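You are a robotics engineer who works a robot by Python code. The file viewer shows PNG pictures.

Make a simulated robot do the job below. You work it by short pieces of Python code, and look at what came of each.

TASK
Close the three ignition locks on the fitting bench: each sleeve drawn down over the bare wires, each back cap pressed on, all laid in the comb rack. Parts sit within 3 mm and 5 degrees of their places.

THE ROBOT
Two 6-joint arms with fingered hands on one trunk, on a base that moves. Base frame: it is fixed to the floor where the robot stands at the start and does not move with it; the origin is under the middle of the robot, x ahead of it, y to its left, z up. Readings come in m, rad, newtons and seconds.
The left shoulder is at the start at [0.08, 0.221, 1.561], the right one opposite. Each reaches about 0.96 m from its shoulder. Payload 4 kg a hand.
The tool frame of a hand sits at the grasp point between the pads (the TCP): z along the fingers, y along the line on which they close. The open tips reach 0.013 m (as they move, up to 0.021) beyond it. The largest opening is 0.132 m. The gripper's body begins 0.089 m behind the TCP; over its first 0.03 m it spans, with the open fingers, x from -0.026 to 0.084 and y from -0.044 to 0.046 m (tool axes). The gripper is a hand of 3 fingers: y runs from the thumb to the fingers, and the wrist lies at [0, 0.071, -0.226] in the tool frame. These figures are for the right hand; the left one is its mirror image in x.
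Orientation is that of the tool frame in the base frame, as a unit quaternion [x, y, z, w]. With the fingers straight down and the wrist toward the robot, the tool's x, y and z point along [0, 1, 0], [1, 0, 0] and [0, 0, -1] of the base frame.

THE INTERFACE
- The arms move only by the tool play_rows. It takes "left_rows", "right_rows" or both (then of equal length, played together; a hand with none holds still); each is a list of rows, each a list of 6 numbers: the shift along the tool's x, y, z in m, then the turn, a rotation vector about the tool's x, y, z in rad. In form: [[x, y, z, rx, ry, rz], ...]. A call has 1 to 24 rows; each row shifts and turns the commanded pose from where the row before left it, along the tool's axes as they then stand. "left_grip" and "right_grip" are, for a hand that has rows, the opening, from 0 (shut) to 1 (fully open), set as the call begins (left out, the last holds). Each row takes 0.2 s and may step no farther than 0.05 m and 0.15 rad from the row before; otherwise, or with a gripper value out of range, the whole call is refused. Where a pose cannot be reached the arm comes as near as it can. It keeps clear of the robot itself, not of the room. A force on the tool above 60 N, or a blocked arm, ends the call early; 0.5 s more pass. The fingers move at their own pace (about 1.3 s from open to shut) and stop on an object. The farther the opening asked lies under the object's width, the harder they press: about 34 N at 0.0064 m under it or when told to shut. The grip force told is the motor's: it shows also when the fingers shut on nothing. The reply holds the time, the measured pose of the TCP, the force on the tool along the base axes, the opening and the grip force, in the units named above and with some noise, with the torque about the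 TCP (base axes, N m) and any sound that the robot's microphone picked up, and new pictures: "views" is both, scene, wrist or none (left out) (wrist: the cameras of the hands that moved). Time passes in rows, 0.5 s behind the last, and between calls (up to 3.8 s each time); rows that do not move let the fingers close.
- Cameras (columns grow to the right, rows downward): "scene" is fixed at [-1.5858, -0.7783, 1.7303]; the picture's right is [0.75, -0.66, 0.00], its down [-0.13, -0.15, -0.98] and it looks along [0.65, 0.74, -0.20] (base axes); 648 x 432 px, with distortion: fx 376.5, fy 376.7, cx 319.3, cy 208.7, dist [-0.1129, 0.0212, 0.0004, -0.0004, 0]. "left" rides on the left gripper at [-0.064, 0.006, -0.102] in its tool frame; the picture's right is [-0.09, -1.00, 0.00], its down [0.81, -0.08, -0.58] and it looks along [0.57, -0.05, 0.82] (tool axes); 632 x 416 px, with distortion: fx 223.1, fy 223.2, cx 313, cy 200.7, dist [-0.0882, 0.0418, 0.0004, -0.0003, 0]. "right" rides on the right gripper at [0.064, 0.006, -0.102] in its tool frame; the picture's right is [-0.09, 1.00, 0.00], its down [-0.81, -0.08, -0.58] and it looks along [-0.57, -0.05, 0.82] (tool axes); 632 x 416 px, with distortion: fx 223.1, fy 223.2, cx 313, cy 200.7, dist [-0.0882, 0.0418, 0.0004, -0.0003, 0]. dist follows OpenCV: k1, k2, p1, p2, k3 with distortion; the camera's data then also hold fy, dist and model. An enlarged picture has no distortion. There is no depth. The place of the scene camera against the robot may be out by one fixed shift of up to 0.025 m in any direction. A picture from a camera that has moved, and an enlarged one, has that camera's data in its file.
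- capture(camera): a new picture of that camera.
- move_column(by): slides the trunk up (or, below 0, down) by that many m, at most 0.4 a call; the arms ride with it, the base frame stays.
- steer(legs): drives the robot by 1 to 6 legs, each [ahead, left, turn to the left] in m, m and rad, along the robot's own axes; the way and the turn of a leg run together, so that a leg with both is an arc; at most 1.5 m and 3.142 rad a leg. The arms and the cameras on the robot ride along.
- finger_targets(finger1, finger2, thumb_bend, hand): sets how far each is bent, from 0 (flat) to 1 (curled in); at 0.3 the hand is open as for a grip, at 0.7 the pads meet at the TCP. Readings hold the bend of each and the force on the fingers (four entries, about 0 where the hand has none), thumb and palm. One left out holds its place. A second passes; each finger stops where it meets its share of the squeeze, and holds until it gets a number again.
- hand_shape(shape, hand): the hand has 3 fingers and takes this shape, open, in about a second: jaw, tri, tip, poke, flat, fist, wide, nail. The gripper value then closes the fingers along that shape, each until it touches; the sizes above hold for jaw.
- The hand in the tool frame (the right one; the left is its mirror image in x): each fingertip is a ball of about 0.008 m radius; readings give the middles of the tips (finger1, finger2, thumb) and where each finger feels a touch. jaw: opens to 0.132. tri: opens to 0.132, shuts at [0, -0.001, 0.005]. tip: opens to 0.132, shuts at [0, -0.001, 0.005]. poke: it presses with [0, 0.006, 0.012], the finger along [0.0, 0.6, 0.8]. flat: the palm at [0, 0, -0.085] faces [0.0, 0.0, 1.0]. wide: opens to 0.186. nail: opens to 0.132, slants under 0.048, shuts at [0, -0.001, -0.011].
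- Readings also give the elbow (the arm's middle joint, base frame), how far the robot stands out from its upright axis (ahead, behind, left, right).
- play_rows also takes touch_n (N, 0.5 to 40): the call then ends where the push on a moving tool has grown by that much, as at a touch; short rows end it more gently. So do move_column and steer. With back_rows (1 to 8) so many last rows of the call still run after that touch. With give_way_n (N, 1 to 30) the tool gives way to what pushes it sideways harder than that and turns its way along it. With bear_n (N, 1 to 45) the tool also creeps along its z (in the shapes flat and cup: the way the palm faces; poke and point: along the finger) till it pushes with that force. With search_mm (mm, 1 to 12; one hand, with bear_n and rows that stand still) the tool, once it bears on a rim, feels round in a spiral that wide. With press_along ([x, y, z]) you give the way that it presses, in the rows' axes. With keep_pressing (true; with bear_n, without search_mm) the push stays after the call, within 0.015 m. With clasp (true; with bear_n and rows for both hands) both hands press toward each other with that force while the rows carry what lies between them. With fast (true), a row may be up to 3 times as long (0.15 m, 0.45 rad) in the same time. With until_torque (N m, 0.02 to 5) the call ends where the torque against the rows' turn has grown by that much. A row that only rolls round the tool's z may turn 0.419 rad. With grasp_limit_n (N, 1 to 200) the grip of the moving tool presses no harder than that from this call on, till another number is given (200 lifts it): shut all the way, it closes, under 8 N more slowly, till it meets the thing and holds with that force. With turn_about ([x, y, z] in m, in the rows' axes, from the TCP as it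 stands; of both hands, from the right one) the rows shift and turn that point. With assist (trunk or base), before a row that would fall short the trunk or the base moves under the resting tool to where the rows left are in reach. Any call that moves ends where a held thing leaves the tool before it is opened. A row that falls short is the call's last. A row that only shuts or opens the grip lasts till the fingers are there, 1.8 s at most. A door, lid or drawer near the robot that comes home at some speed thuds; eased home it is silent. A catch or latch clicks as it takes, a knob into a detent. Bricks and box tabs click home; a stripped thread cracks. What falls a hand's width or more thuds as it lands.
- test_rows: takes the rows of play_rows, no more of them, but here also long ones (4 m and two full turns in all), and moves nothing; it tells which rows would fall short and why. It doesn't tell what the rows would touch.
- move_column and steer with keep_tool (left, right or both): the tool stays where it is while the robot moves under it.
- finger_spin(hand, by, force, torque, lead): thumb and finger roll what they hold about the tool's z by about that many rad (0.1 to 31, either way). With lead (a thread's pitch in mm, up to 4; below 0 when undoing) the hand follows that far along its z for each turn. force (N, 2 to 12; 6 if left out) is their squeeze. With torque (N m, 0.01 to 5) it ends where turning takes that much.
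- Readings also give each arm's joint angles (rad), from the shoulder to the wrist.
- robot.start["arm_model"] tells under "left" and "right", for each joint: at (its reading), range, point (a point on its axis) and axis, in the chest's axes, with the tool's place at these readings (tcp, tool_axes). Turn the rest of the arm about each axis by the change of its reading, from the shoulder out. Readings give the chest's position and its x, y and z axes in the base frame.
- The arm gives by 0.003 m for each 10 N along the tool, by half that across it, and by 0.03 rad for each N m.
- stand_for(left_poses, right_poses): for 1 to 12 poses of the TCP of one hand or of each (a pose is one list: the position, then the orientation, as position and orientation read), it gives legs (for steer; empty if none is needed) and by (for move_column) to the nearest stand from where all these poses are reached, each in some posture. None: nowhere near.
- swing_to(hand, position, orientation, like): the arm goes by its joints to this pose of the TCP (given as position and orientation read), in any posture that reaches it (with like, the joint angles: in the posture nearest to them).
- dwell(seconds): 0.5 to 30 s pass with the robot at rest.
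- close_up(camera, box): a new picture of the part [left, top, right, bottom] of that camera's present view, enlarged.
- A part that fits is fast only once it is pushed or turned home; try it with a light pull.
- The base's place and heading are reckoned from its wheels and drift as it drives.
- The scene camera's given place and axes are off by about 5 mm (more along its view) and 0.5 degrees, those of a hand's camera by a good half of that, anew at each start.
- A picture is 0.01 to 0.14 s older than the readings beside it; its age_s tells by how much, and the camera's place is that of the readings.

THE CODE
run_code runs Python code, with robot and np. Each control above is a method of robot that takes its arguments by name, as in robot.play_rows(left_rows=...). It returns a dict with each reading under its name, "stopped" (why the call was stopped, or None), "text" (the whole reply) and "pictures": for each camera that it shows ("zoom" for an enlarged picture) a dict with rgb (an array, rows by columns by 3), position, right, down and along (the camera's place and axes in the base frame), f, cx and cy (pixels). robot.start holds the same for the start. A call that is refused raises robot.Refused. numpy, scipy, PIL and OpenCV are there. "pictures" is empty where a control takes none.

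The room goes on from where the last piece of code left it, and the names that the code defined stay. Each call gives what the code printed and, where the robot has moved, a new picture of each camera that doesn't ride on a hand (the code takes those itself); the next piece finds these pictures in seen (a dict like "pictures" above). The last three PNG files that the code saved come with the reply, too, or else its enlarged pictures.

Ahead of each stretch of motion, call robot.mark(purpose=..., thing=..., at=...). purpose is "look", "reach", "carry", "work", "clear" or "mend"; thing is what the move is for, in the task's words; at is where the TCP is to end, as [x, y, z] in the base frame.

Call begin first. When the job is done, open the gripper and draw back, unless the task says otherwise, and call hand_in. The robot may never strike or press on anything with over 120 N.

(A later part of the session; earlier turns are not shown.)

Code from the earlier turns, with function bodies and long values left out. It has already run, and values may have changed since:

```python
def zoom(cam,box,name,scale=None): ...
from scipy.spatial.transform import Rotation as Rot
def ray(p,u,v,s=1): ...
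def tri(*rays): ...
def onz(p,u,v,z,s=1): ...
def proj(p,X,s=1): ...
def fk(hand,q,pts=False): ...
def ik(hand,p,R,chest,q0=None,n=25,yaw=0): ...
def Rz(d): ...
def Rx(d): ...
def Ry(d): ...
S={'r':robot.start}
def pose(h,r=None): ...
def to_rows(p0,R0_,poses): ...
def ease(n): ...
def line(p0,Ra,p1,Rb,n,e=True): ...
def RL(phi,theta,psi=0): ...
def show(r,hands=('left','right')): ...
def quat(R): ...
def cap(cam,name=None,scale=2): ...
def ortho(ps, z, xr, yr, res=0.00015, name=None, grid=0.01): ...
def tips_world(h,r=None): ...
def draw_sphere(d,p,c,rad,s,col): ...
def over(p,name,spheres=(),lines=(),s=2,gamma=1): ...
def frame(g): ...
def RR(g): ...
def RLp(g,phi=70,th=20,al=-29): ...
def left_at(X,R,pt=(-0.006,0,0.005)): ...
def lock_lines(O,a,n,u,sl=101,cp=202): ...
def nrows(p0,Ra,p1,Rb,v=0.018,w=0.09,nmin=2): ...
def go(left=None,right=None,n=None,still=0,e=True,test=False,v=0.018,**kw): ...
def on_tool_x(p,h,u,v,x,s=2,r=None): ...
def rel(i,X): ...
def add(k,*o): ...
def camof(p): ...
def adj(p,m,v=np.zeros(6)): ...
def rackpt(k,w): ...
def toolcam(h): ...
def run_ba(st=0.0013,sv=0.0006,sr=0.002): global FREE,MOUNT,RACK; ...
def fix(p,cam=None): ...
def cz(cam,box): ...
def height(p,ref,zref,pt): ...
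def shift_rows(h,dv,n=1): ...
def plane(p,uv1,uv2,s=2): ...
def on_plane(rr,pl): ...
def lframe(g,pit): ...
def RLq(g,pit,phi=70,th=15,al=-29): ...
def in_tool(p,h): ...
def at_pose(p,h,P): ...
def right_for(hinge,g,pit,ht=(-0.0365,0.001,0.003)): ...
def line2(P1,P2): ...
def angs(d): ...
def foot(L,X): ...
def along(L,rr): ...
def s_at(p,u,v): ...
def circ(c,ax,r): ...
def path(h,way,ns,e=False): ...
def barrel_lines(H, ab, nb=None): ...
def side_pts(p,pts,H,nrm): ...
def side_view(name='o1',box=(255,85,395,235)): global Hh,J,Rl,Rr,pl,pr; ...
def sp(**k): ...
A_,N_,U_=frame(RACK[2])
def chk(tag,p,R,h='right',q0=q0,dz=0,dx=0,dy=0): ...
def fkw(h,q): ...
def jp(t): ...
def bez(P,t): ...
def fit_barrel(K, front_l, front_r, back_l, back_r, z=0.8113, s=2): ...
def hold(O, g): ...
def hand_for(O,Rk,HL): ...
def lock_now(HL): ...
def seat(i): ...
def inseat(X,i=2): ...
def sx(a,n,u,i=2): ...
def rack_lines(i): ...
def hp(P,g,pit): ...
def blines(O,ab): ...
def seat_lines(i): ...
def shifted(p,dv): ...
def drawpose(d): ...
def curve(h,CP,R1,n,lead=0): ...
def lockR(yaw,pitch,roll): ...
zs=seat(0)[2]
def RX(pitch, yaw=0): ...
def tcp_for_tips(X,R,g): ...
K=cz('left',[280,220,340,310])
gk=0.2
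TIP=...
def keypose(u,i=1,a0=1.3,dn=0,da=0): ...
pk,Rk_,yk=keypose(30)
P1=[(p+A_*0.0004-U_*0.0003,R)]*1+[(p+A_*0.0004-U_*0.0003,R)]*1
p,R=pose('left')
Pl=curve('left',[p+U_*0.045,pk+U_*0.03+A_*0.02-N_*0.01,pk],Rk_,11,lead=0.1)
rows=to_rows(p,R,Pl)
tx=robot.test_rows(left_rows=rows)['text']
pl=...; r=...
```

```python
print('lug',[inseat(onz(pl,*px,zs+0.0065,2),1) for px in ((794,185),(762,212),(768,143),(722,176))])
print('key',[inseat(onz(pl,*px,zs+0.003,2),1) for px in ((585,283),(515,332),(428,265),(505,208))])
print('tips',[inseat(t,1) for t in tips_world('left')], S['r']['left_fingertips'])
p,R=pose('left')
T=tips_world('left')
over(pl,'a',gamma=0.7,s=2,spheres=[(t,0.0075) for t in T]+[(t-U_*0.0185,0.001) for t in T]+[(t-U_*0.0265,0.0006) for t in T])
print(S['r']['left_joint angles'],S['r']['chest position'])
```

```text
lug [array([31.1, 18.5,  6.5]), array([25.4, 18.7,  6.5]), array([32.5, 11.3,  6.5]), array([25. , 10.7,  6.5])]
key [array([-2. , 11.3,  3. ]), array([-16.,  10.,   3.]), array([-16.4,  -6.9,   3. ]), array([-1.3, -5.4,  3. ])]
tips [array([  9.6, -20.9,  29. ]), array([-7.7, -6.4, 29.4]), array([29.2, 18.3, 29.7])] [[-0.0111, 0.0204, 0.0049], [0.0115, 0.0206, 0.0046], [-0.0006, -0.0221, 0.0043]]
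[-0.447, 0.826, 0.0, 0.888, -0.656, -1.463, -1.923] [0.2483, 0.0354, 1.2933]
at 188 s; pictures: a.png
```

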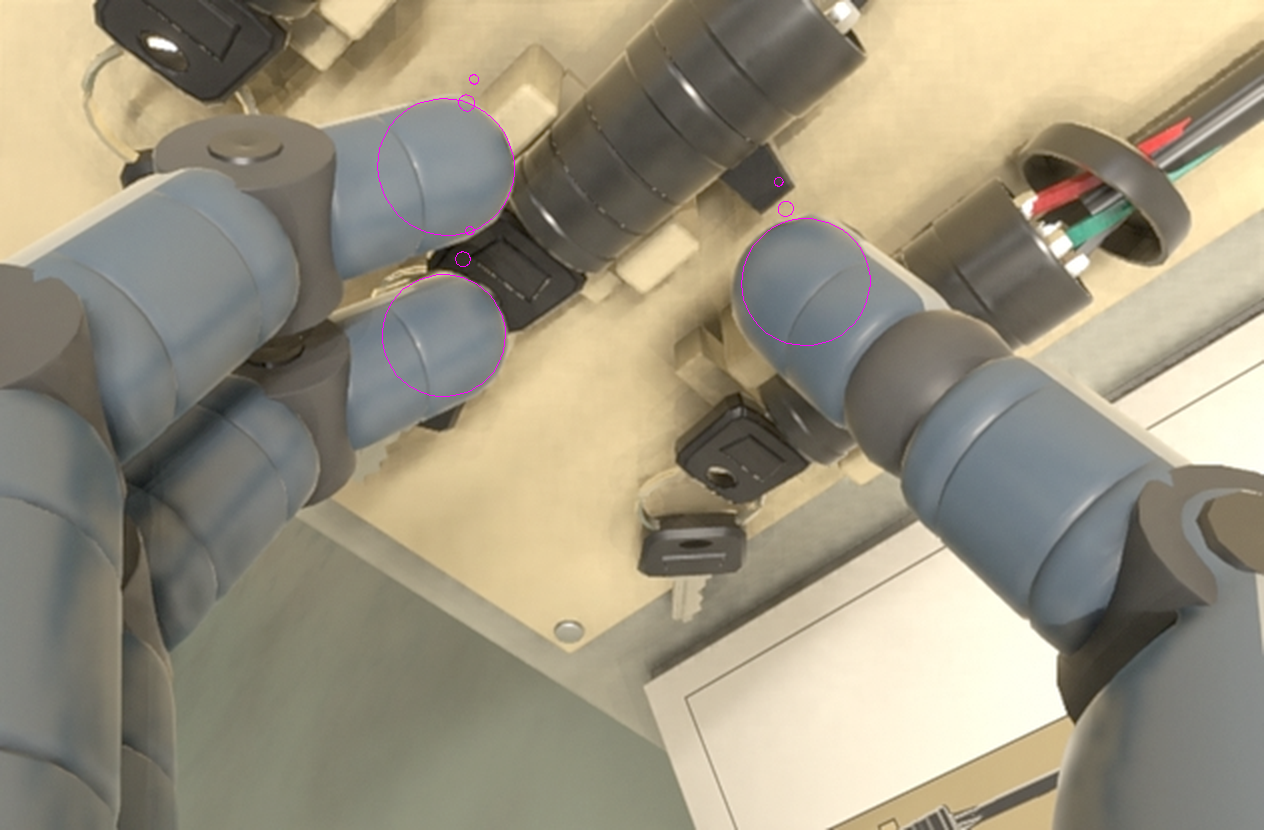

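```python
p,R=pose('left');T=tips_world('left')
ax=(T[2]-T[1])/np.linalg.norm(T[2]-T[1]);mid=(T[1]+T[2])/2
for sg in (1,-1):
    Q=Rot.from_rotvec(ax*np.radians(6*sg)).as_matrix()
    if (Q@(T[0]-mid))[2]>(T[0]-mid)[2]: break
R1=Q@R;pb=mid+Q@(p-mid)-N_*0.0008-A_*0.0005
u0=inseat(mid,1)[2]
p17=pb-U_*(u0-17)/1e3;p11=pb-U_*(u0-11.2)/1e3
print([inseat(p11+R1@np.array(t),1) for t in S['r']['left_fingertips']])
robot.mark(purpose='mend',thing='key of the second ignition lock',at=[float(x) for x in p11])
rows=to_rows(p,R,line(p,R,p17,R1,3,False)+line(p17,R1,p11,R1,4,False))+[[0.]*6]*2
r=robot.play_rows(left_rows=rows,touch_n=7);show(r,('left',))
print([inseat(t,1) for t in tips_world('left')],r['left_finger forces'],r.get('left_touch'))
pl=cz('left',[260,130,400,260]);over(pl,'a',gamma=0.6,s=2,lines=seat_lines(1))
pr_=cz('right',[310,265,370,325]);over(pr_,'b',gamma=0.6,s=2)
```

```text
[array([  9.1, -21.7,  12.9]), array([-8.2, -7.2, 11. ]), array([28.7, 17.5, 11.3])]
t 190.5 stopped: stopped in row 9 (left hand): the force on the tool changed by as much as was asked; the commanded pose now lies on the row's line, as far along as the tool got
  left [0.9594 0.0273 0.8358] F [0.3, 0.9, 1.8] T [0.01, 0.02, 0.01] gap 0.0267 grip 0.1 q [-0.452, 0.962, 0.0, 0.586, -0.668, -1.417, -1.883]
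  | left_mean force: [-1.06, 0.59, 6.06] | left_touch: [-, [0.0158, 0.0197, 0.0153], [-0.001, -0.0237, 0.0152]] | right_mean force: [0.02, -0.26, 0.04] | left joints allow a turn about the tool's z of: [0.873, -0.175] | heard: click | stopped in row 9 (left hand): the force on the tool changed by as much as was asked; the commanded pose now lies on the row's line, as far along as the tool got
[array([  9.2, -21.3,  16.2]), array([-8.1, -6.9, 14.2]), array([28.8, 17.8, 14.4])] [0.1, 1.5, 0.0, 0.0, 0.4, 0.1] [None, [0.0158, 0.0197, 0.0153], [-0.001, -0.0237, 0.0152]]
at 191 s; pictures: scene, a.png, b.png
```

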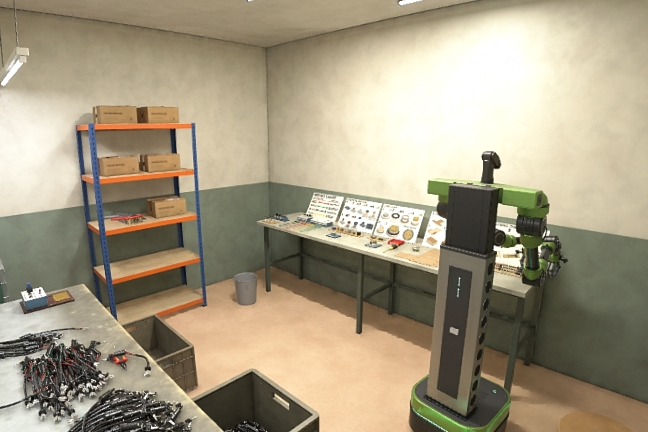

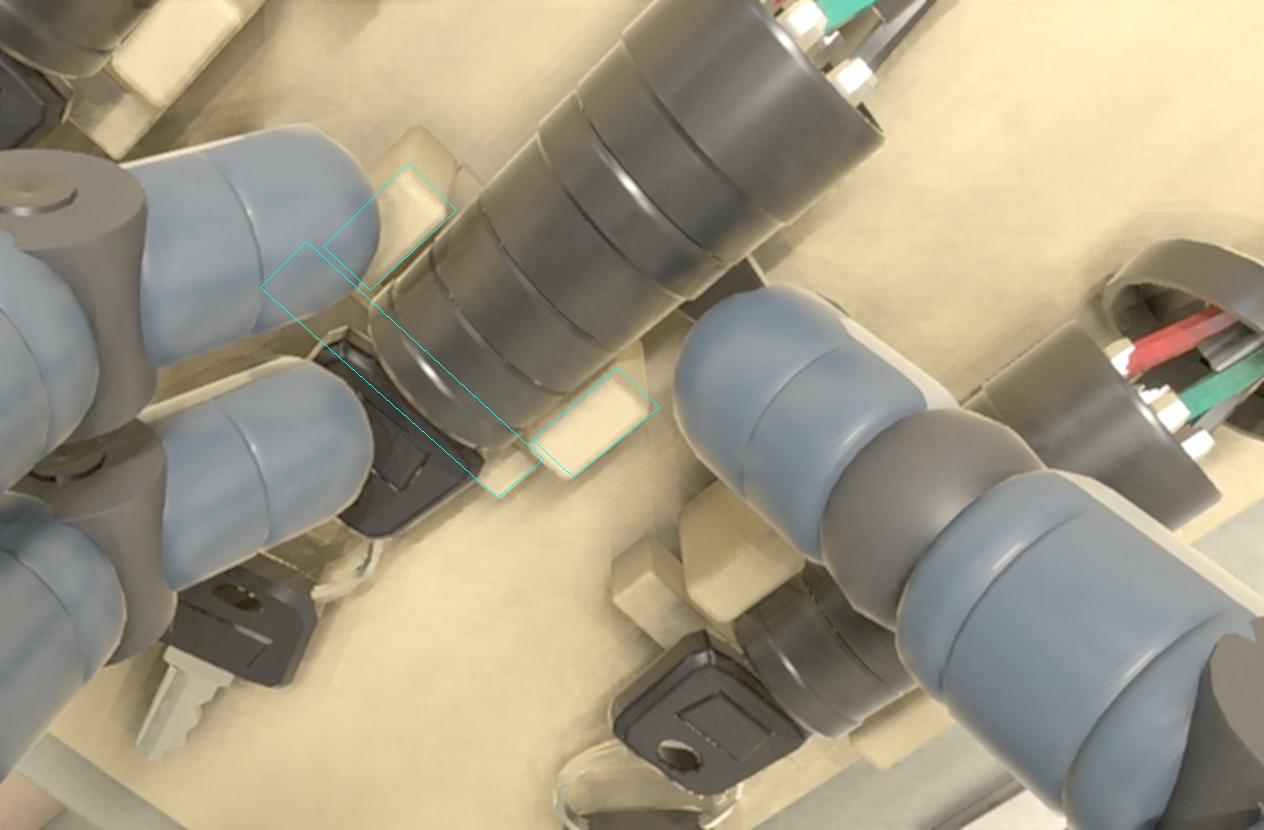

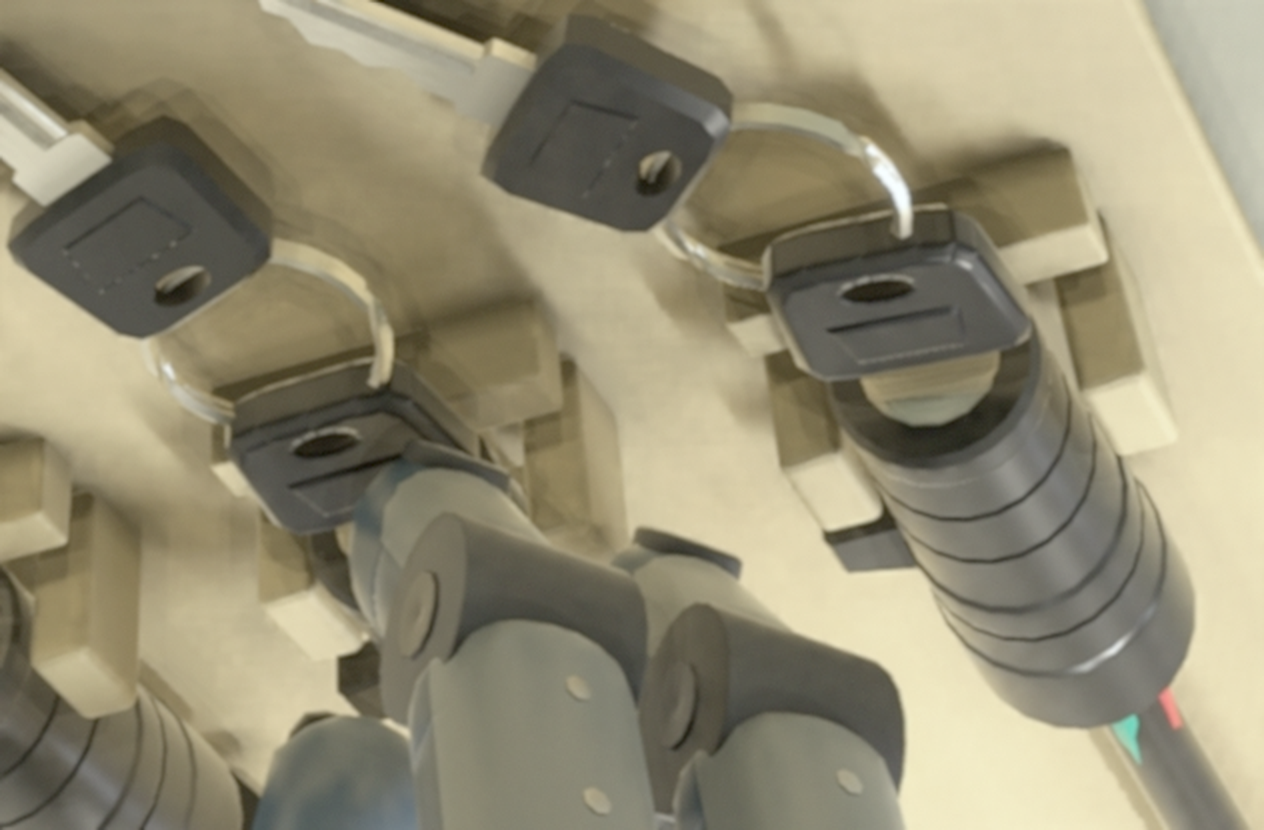

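```python
CH=np.array(S['r']['chest position'])
gx=0.65;PIT=17
def xpose(a,n,u,i,pit=PIT,g=gx,yaw=0):
    R=RX(pit,yaw);return sx(a,n,u,i)-R@np.array([0,0.008+0.066*g,0.005]),R
pH,RH=xpose(180,0,32,0)
qa=np.array(S['r']['left_joint angles'])
p,R=pose('left')
qe,e=ik('left',pH,RH,CH,[0,0.5,0,1.25,1.0,-1.64,1.8]);print(qe.round(2),e)
q1,e=ik('left',p+[-0.04,0.01,0.12],R,CH,qa);print(q1.round(2),e)
q3,e=ik('left',pH+[-0.02,0,0.08],RH,CH,qe);print(q3.round(2),e)
qm,e=ik('left',np.array([0.84,0.13,0.93]),Ry(-50)@np.array([[0,1,0],[1,0,0],[0,0,-1.]]),CH,[0,0.2,0,1.7,0,-1.8,0]);print(qm.round(2),e)
qa0,_=ik('left',p,R,CH,qa)
def board_x(y,z): return 1.09+(z-0.865)*np.tan(np.radians(29))-0.077*(y-0.03)-0.005
HP=np.array([[0,0.06,0.013],[0,-0.06,0.013],[0,0.07,-0.04],[0,-0.07,-0.04],[-0.09,0,-0.09],[-0.09,0,-0.13],[0.03,0.046,-0.09],[0.03,-0.046,-0.09],[-0.03,0.046,-0.09],[-0.03,-0.046,-0.09]])
def jpath(Q,n):
    out=[]
    for t in ease(n):
        q=bez([np.array(x) for x in Q],t);a,b=fk('left',q);out.append((a+CH,b,q))
    return out
JP=jpath([qa0,q1,qm,q3,qe],22)
for a,b,q in JP:
    W=HP@b.T+a
    print(a.round(3),q.round(2),'board %.3f'%min(board_x(w[1],w[2])-w[0] for w in W),'low %.3f'%W[:,2].min(),'ymin %.3f'%W[:,1].min())
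rows=to_rows(p,R,[(a,b) for a,b,q in JP]);A=np.array(rows);print(np.linalg.norm(A[:,:3],axis=1).round(3),np.linalg.norm(A[:,3:],axis=1).round(2))
print(robot.test_rows(left_rows=rows)['text'])
```

```text
[ 0.03  0.54  0.    1.34  1.01 -1.71  1.86] 2.696489075782792e-13
[-0.46  0.85  0.    1.15 -0.67 -1.78 -2.16] 1.3975914127123898e-09
[ 0.04  0.56  0.    1.56  1.05 -1.83  2.06] 1.0409412470548297e-09
[-0.31  0.19  0.    2.03 -0.06 -2.01  0.28] 0.06271909238987824
[0.96  0.027 0.849] [-0.45  0.97  0.    0.6  -0.66 -1.44 -1.89] board 0.064 low 0.834 ymin -0.031
[0.959 0.025 0.859] [-0.44  0.94  0.    0.68 -0.65 -1.49 -1.88] board 0.072 low 0.845 ymin -0.031
[0.958 0.022 0.868] [-0.44  0.91  0.    0.78 -0.63 -1.54 -1.83] board 0.080 low 0.852 ymin -0.032
[0.957 0.017 0.875] [-0.43  0.86  0.    0.89 -0.6  -1.59 -1.74] board 0.089 low 0.857 ymin -0.037
[0.957 0.011 0.881] [-0.42  0.81  0.    1.   -0.55 -1.64 -1.6 ] board 0.096 low 0.859 ymin -0.045
[0.959 0.007 0.888] [-0.41  0.76  0.    1.12 -0.48 -1.69 -1.42] board 0.103 low 0.861 ymin -0.053
[0.963 0.007 0.897] [-0.38  0.7   0.    1.23 -0.4  -1.74 -1.18] board 0.110 low 0.862 ymin -0.053
[0.968 0.013 0.907] [-0.36  0.65  0.    1.33 -0.3  -1.78 -0.9 ] board 0.117 low 0.865 ymin -0.042
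[0.973 0.028 0.918] [-0.32  0.6   0.    1.42 -0.18 -1.81 -0.59] board 0.124 low 0.868 ymin -0.016
[0.975 0.05  0.926] [-0.29  0.55  0.    1.5  -0.05 -1.83 -0.26] board 0.126 low 0.871 ymin 0.003
[0.973 0.076 0.928] [-0.25  0.52  0.    1.55  0.09 -1.85  0.08] board 0.119 low 0.872 ymin 0.009
[0.965 0.102 0.924] [-0.21  0.5   0.    1.59  0.24 -1.86  0.42] board 0.116 low 0.872 ymin 0.026
[0.953 0.123 0.915] [-0.17  0.48  0.    1.6   0.38 -1.86  0.73] board 0.118 low 0.872 ymin 0.051
[0.939 0.136 0.906] [-0.12  0.48  0.    1.6   0.52 -1.85  1.02] board 0.125 low 0.872 ymin 0.078
[0.924 0.143 0.898] [-0.09  0.48  0.    1.58  0.64 -1.83  1.27] board 0.136 low 0.875 ymin 0.082
[0.912 0.145 0.893] [-0.05  0.5   0.    1.55  0.75 -1.82  1.48] board 0.149 low 0.879 ymin 0.081
[0.903 0.145 0.891] [-0.02  0.51  0.    1.52  0.84 -1.8   1.64] board 0.160 low 0.873 ymin 0.081
[0.897 0.144 0.89 ] [-0.    0.52  0.    1.48  0.91 -1.78  1.75] board 0.169 low 0.866 ymin 0.083
[0.895 0.143 0.887] [ 0.02  0.53  0.    1.44  0.96 -1.76  1.83] board 0.163 low 0.861 ymin 0.081
[0.894 0.142 0.883] [ 0.03  0.54  0.    1.4   0.99 -1.74  1.87] board 0.154 low 0.854 ymin 0.081
[0.895 0.142 0.877] [ 0.03  0.54  0.    1.37  1.01 -1.72  1.87] board 0.146 low 0.847 ymin 0.081
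[0.896 0.142 0.868] [ 0.03  0.54  0.    1.34  1.01 -1.71  1.86] board 0.140 low 0.838 ymin 0.081
[0.013 0.011 0.009 0.008 0.008 0.008 0.01  0.014 0.019 0.024 0.026 0.027 0.025 0.022 0.018 0.013 0.009 0.006 0.004 0.004 0.007 0.009] [0.01 0.05 0.09 0.14 0.19 0.24 0.28 0.32 0.34 0.36 0.36 0.36 0.34 0.31 0.28 0.24 0.2  0.15 0.11 0.07 0.04 0.01]
every row is in reach
left fingertips at the last pose, as now bent (base frame): [[0.905, 0.161, 0.856], [0.881, 0.159, 0.856], [0.896, 0.119, 0.869]]
at 191 s; pictures: scene
```

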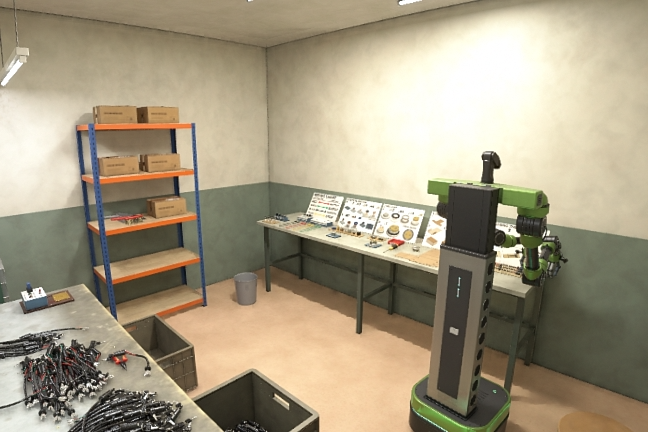

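```python
robot.mark(purpose='reach',thing='back cap of the third ignition lock',at=[float(x) for x in xpose(170,0,2.5,0)[0]])
r=robot.play_rows(left_rows=rows,fast=True);show(r)
print(inseat(pose('left')[0],0),inseat(pH,0),np.degrees(Rot.from_matrix(pose('left')[1]@RH.T).as_rotvec()))
pl=cap('left');over(pl,'a',gamma=0.8,s=2,lines=rack_lines(0)+rack_lines(1))
pr_=cz('right',[290,250,390,340]);over(pr_,'b',gamma=0.7,s=2)
```

```text
t 195.5 stopped: None
  left [0.8951 0.1421 0.865 ] F [0.0, -1.0, -0.2] T [0.03, 0.01, -0.02] gap 0.0266 grip 0.1 q [0.031, 0.531, 0.0, 1.368, 1.009, -1.707, 1.864]
  right [ 0.8982 -0.1713  0.8669] F [-0.6, 0.3, -0.1] T [-0.03, 0.0, 0.0] gap 0.0346 grip 0.1 q [-0.063, 0.414, 0.0, 1.653, -0.227, -1.396, -2.834]
  | left joints allow a turn about the tool's z of: [0.524, -1.047]
[133.1  -0.9  48.5] [132.8   0.   51.7] [-0.0337 -0.1342  0.1359]
at 195 s; pictures: scene, a.png, b.png
```

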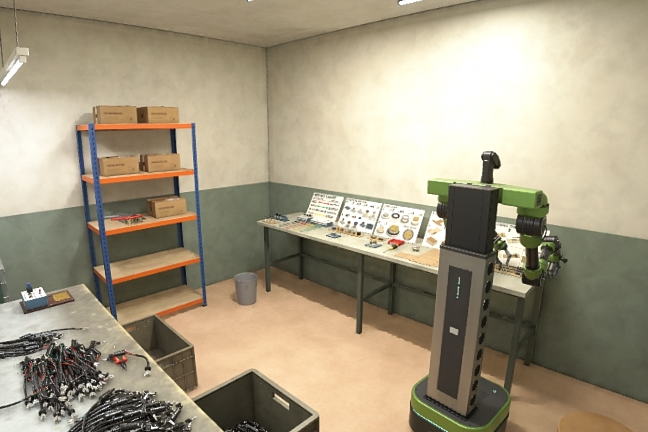

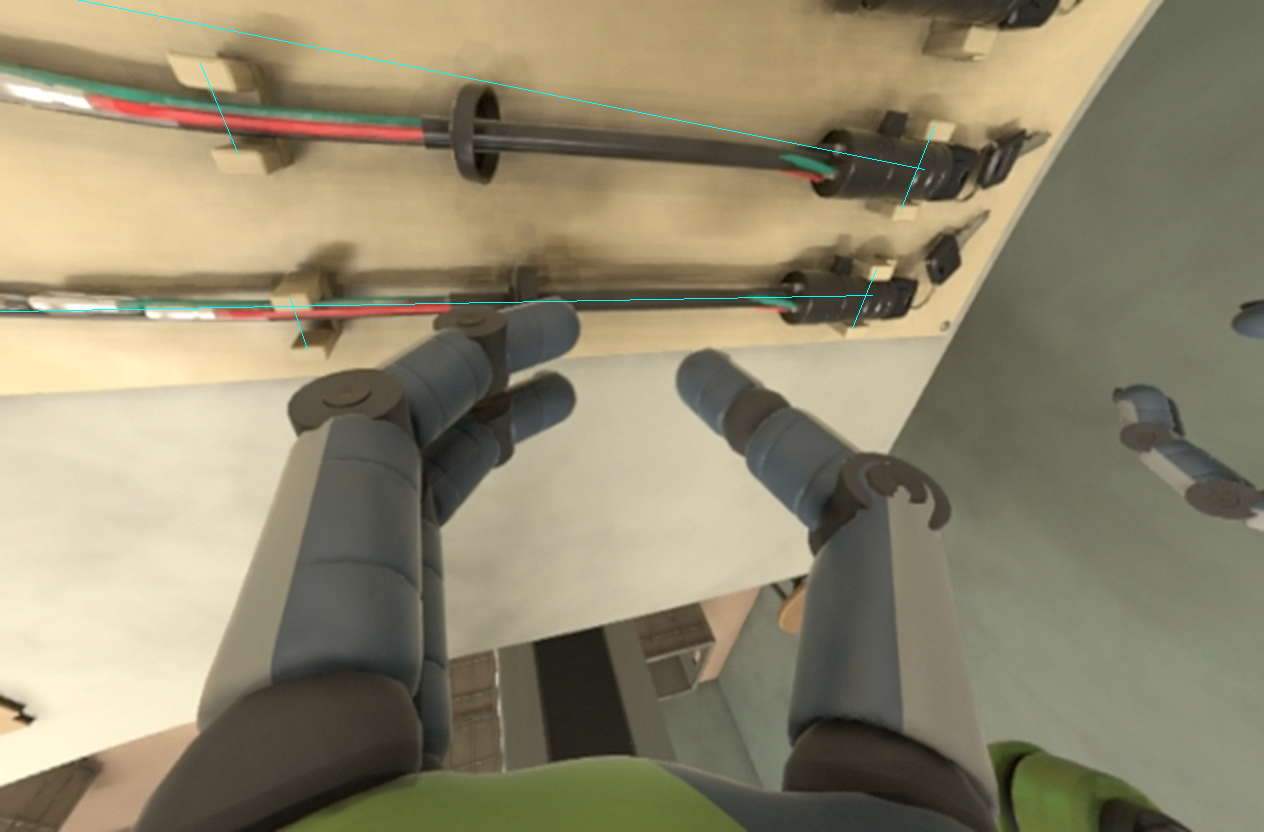

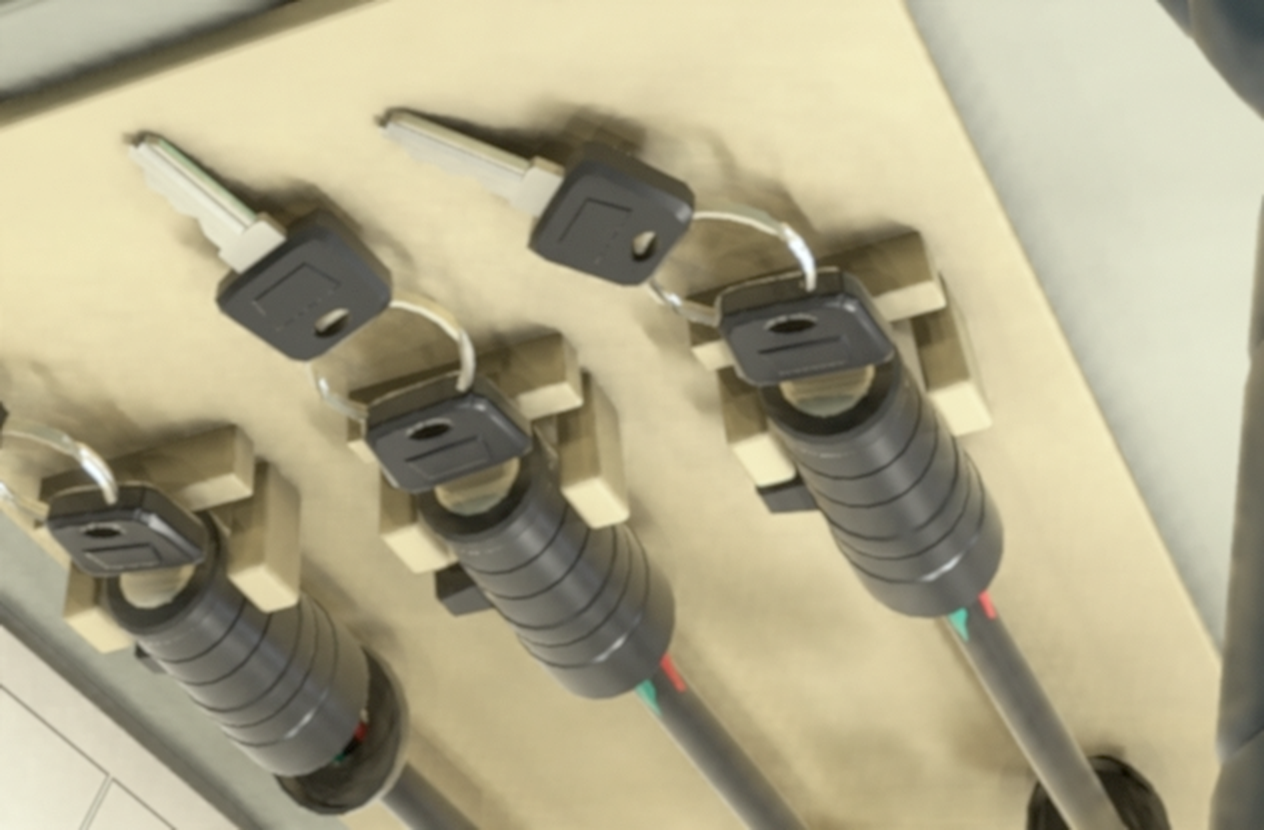

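```python
K1=cz('left',[200,110,320,190]);over(K1,'a',gamma=0.7,s=2,lines=[[sx(150,0,0.5,0),sx(200,0,0.5,0)],circ(sx(155,0,1.9,0),A_,0.01225)])
K2=cz('left',[370,110,490,190]);over(K2,'b',gamma=0.7,s=2,lines=seat_lines(0)+blines(sx(0,0,1,0),A_))
K3=cz('left',[120,120,200,190]);over(K3,'c',gamma=0.7,s=2,lines=[[sx(a,sg*n,8.3,0) for a,n in ((217,5.3),(228,5.3),(228,11.2),(217,11.2),(217,5.3))] for sg in (1,-1)])
```

```text
at 195 s; pictures: a.png, b.png, c.png
```

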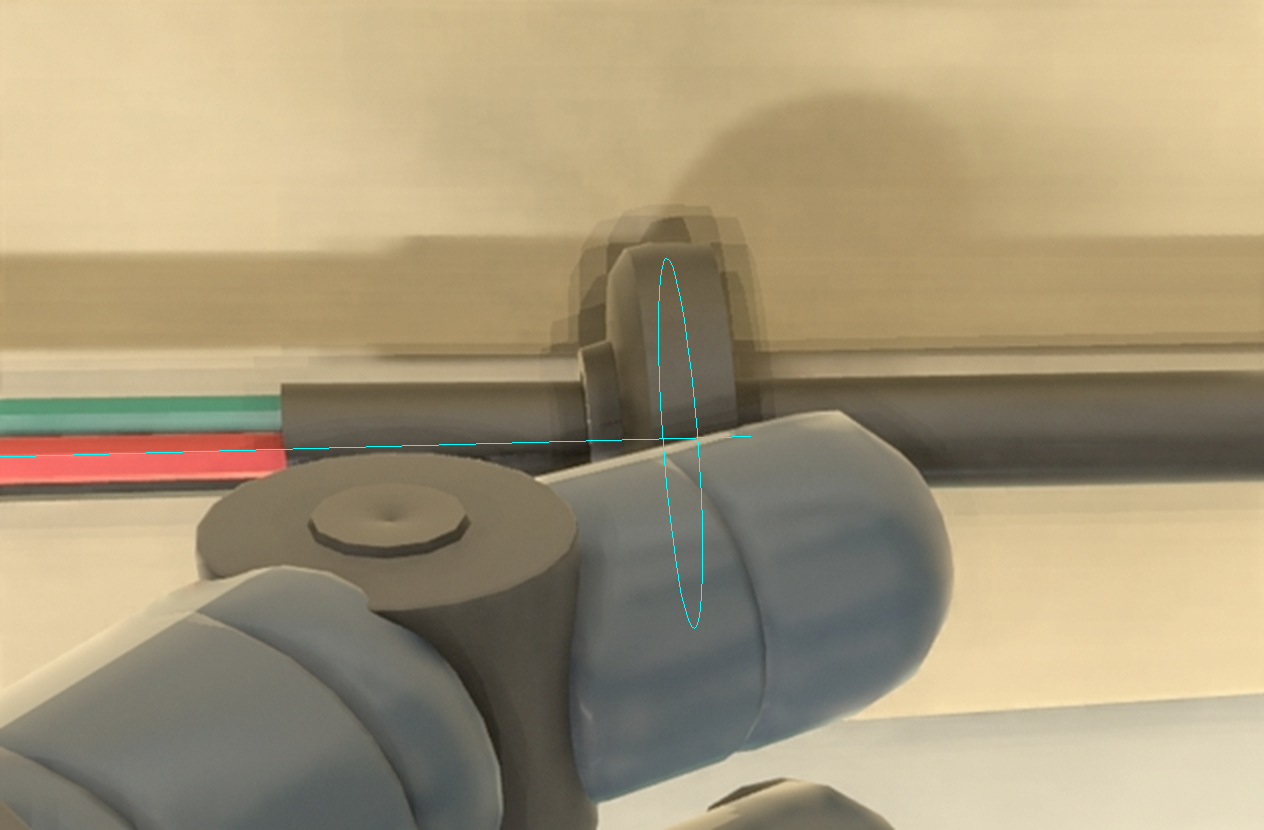

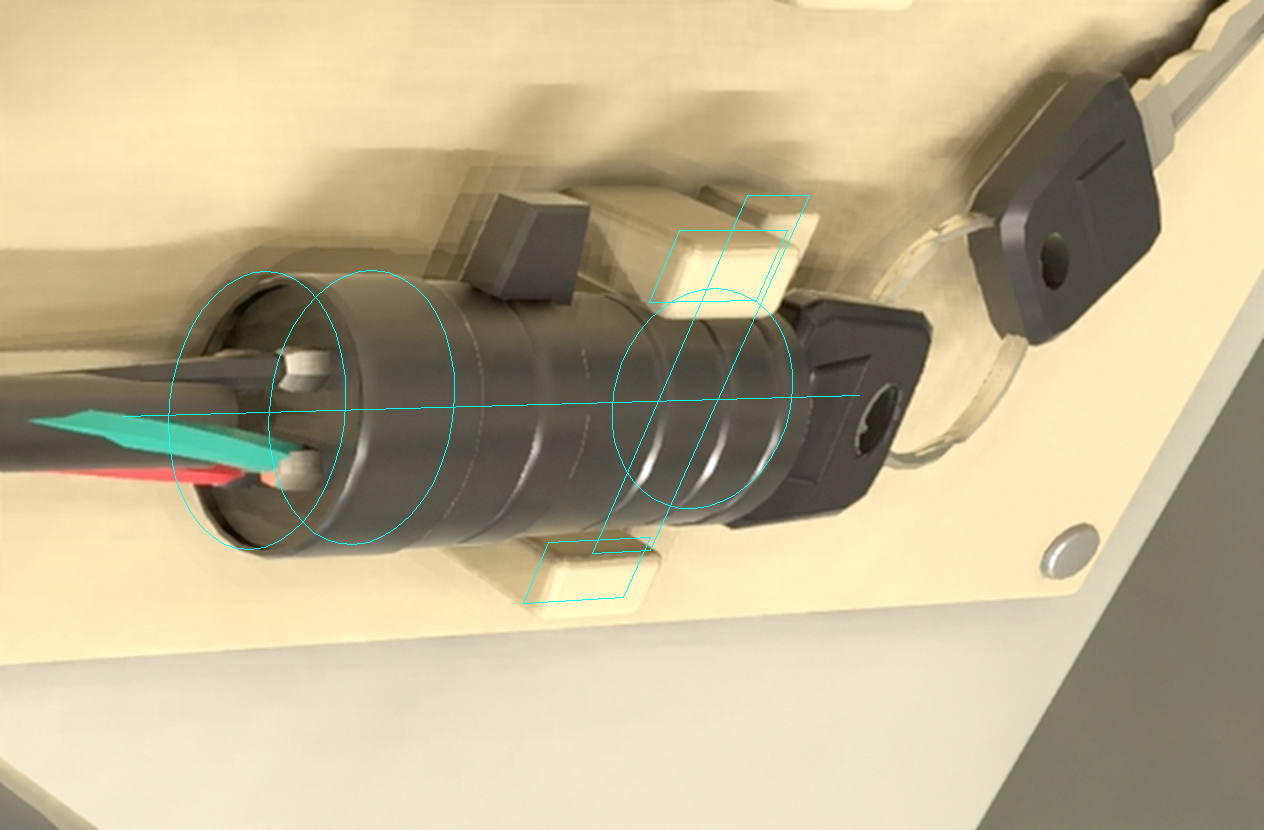

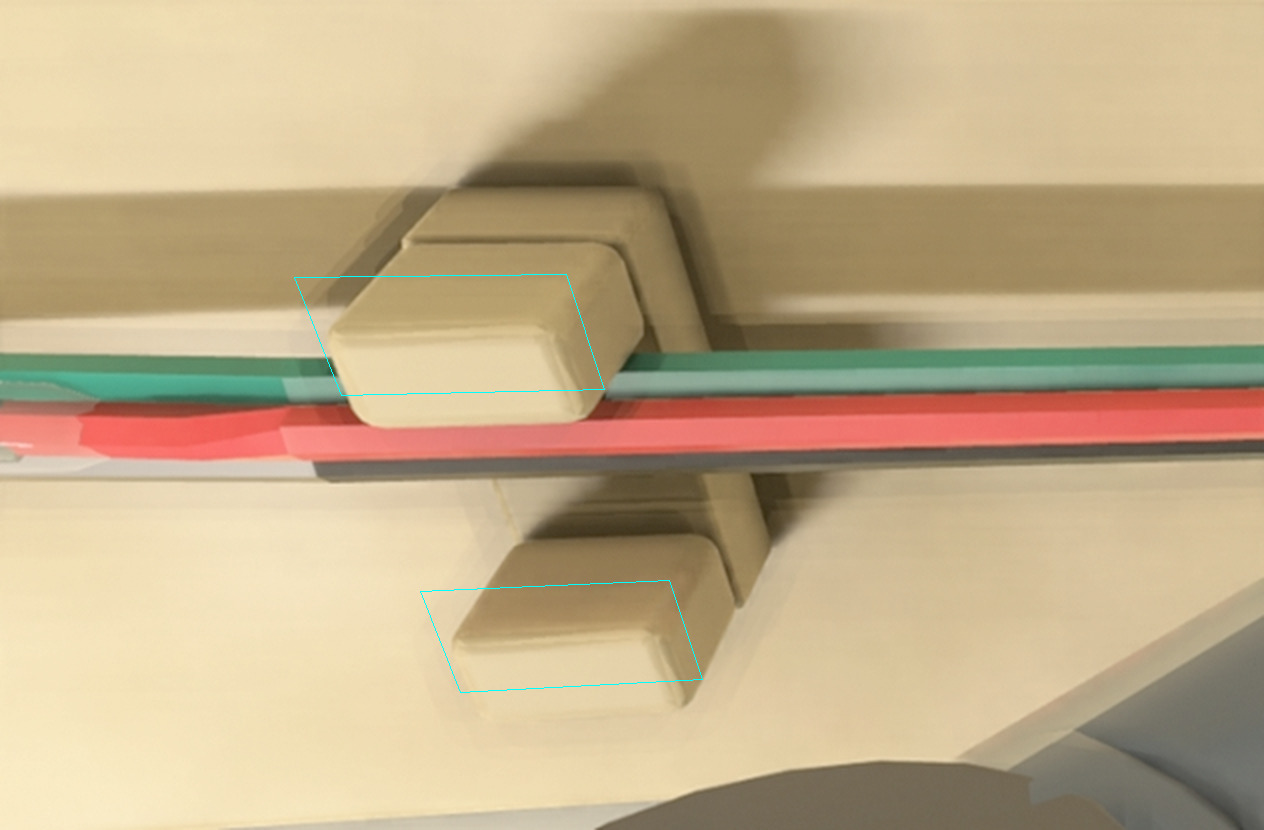

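```python
p,R=pose('left')
pa,Ra=xpose(178,0.6,27,0);pb,Rb=xpose(172,0.8,3.5,0)
rows=to_rows(p,R,line(p,R,pa,Ra,3,False)+line(pa,Ra,pb,Rb,5,True))
r=robot.play_rows(left_rows=rows,left_grip=gx,grasp_limit_n=200,touch_n=4);show(r,('left',))
print([inseat(t,0) for t in tips_world('left')],r['left_finger forces'],r.get('left_touch'),r['left_fingertips'],r['left_bend'])
pl=cap('left');over(pl,'a',gamma=0.8,s=2)
K1=cz('left',[160,120,310,230]);over(K1,'b',gamma=0.7,s=2,lines=[[sx(120,0,0.5,0),sx(200,0,0.5,0)],circ(sx(155,0,1.9,0),A_,0.01225)])
c=proj(cap('right'),np.array([sx(160,0,8,0)]),1)[0];print(c)
K2=cz('right',[c[0]-25,c[1]-18,c[0]+25,c[1]+18]);over(K2,'c',gamma=0.7,s=2)
```

```text
t 197.6 stopped: None
  left [0.8981 0.1336 0.8416] F [0.5, -0.3, -0.5] T [0.02, 0.01, -0.01] gap 0.0854 grip 0.1 q [0.016, 0.522, 0.0, 1.309, 0.998, -1.66, 1.815]
  | left joints allow a turn about the tool's z of: [0.524, -1.047]
[array([172.3,  12.7,   5.2]), array([171.8, -10.8,   5.5]), array([73.6,  1.1, 36.6])] [0.0, 0.0, 0.0, 0.0, 0.0, 0.0] None [[-0.0112, 0.0516, 0.0051], [0.0123, 0.051, 0.0049], [0.0003, -0.052, 0.0038]] [0.44, 0.44, 0.44]
[395.0214 346.8429]
at 198 s; pictures: scene, a.png, b.png, c.png
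```

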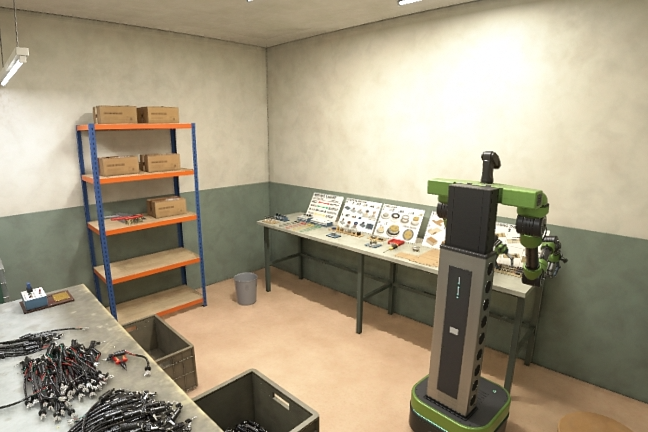

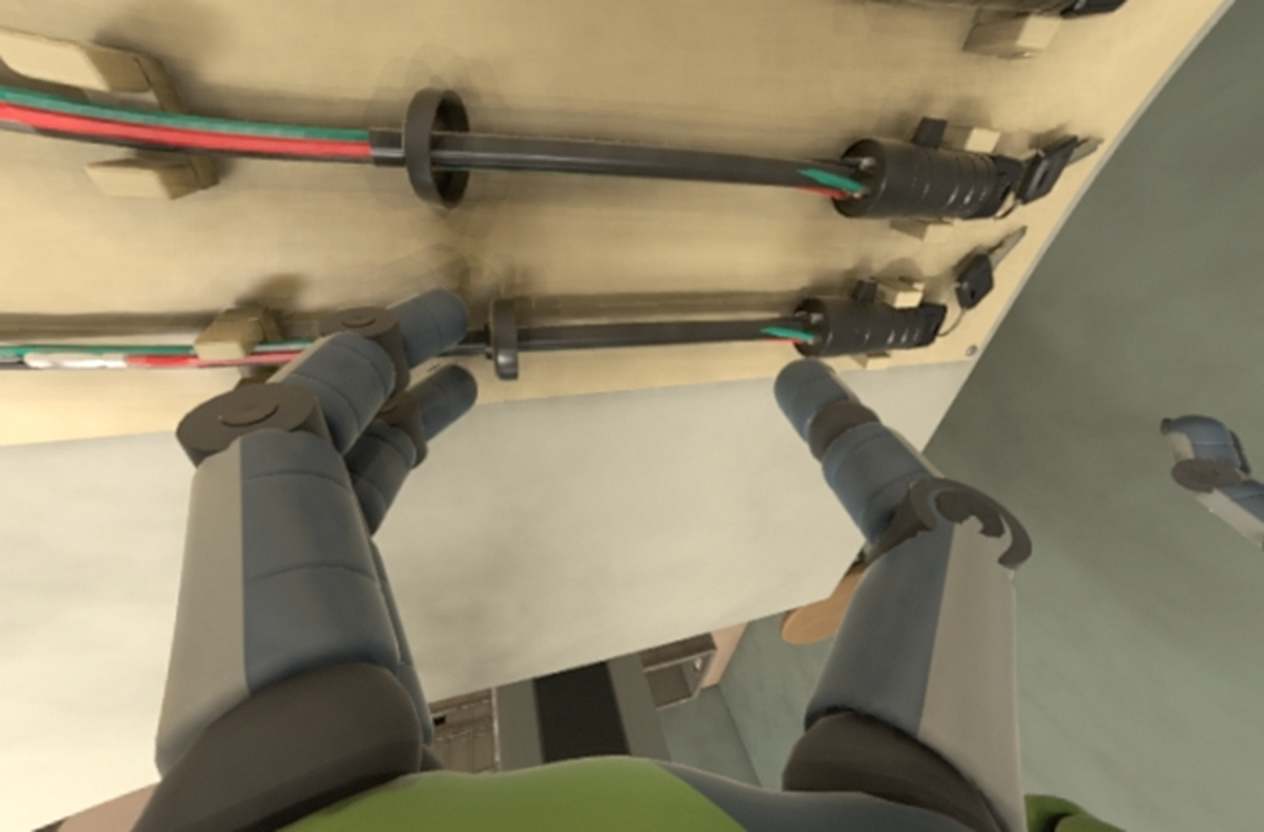

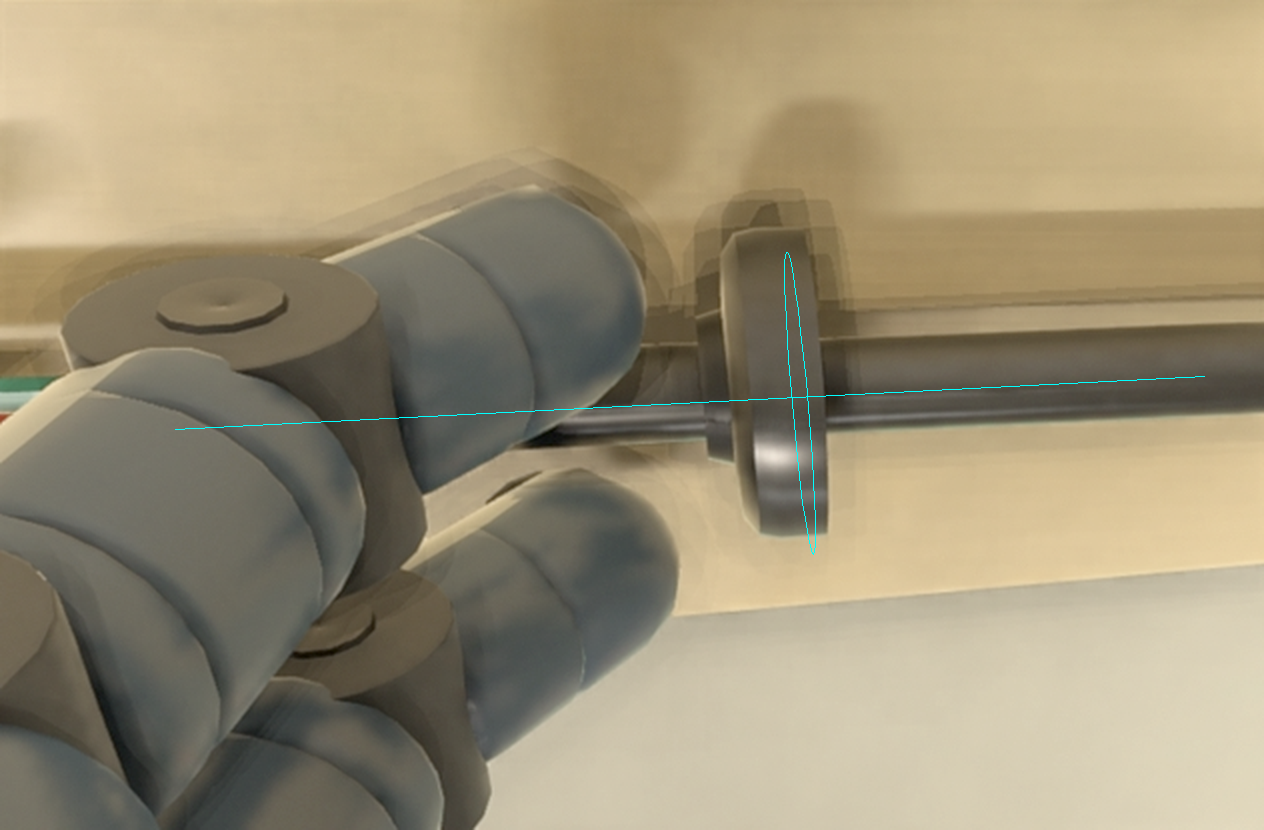

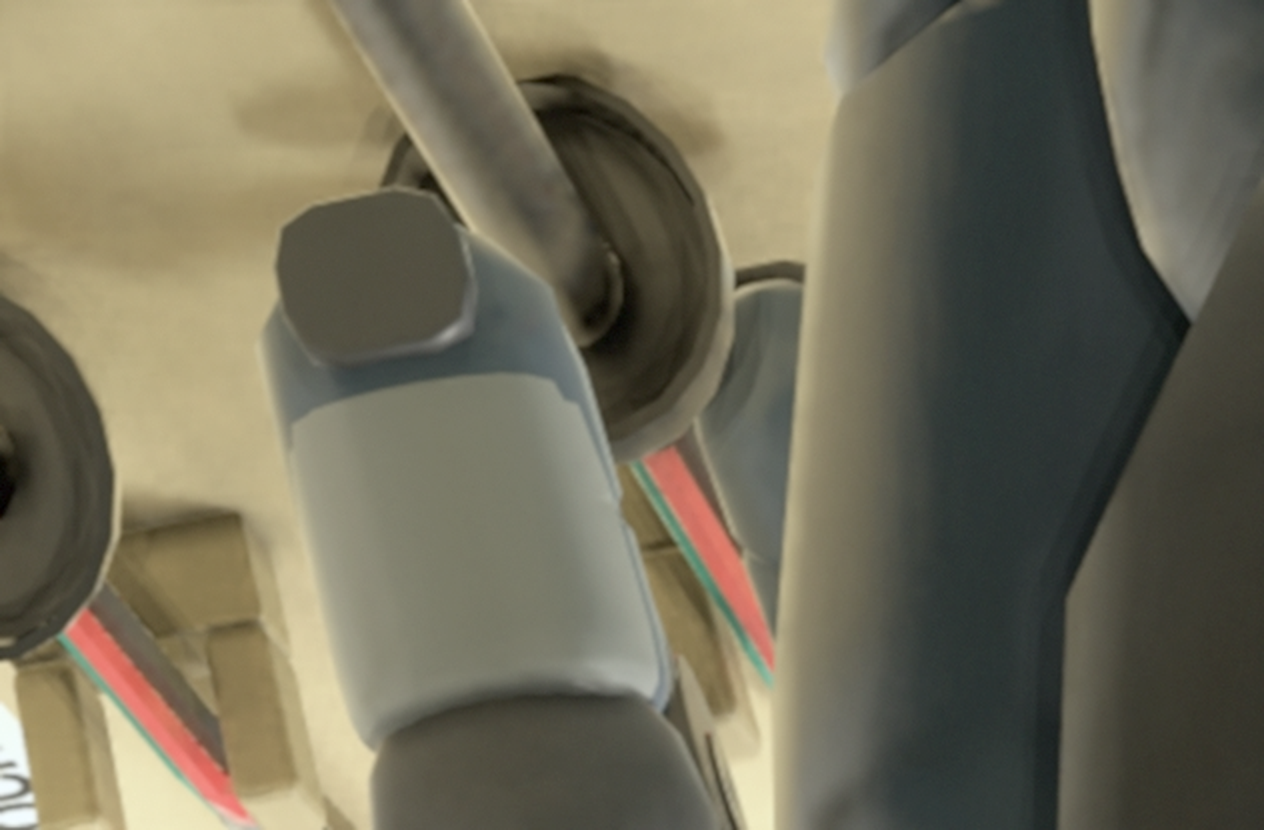

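```python
p,R=pose('left')
p1=p-A_*0.006-U_*0.002+N_*0.0006;p2=p-A_*0.104-U_*0.0022-N_*0.0004
robot.mark(purpose='work',thing='back cap of the third ignition lock',at=[float(x) for x in p2-A_*0.012])
rows=to_rows(p,R,line(p,R,p1,R,2,False)+line(p1,R,p2,R,12,False))
r=robot.play_rows(left_rows=rows,touch_n=4);show(r,('left',))
print([inseat(t,0) for t in tips_world('left')],r['left_finger forces'],r.get('left_touch'),r['left_fingertips'],r['left_bend'])
K1=cz('left',[190,115,370,235]);over(K1,'a',gamma=0.7,s=2,lines=seat_lines(0)+blines(sx(0,0,1,0),A_))
K2=cz('right',[335,270,395,325]);over(K2,'b',gamma=0.7,s=2)
```

```text
t 202.4 stopped: None
  left [0.9047 0.0303 0.8383] F [1.2, 1.1, -0.5] T [0.0, -0.01, -0.02] gap 0.0857 grip 0.1 q [-0.168, 0.562, 0.0, 1.234, 0.953, -1.494, 1.885]
  | left joints allow a turn about the tool's z of: [1.047, -1.047]
[array([68.8, 11.3,  1.9]), array([ 68.3, -12.2,   2.2]), array([-29.9,  -0.2,  33.3])] [0.2, 0.0, 0.0, 0.1, 0.1, 0.0] None [[-0.0112, 0.0516, 0.0051], [0.0123, 0.051, 0.0049], [0.0003, -0.052, 0.0038]] [0.44, 0.44, 0.44]
at 202 s; pictures: scene, a.png, b.png
```

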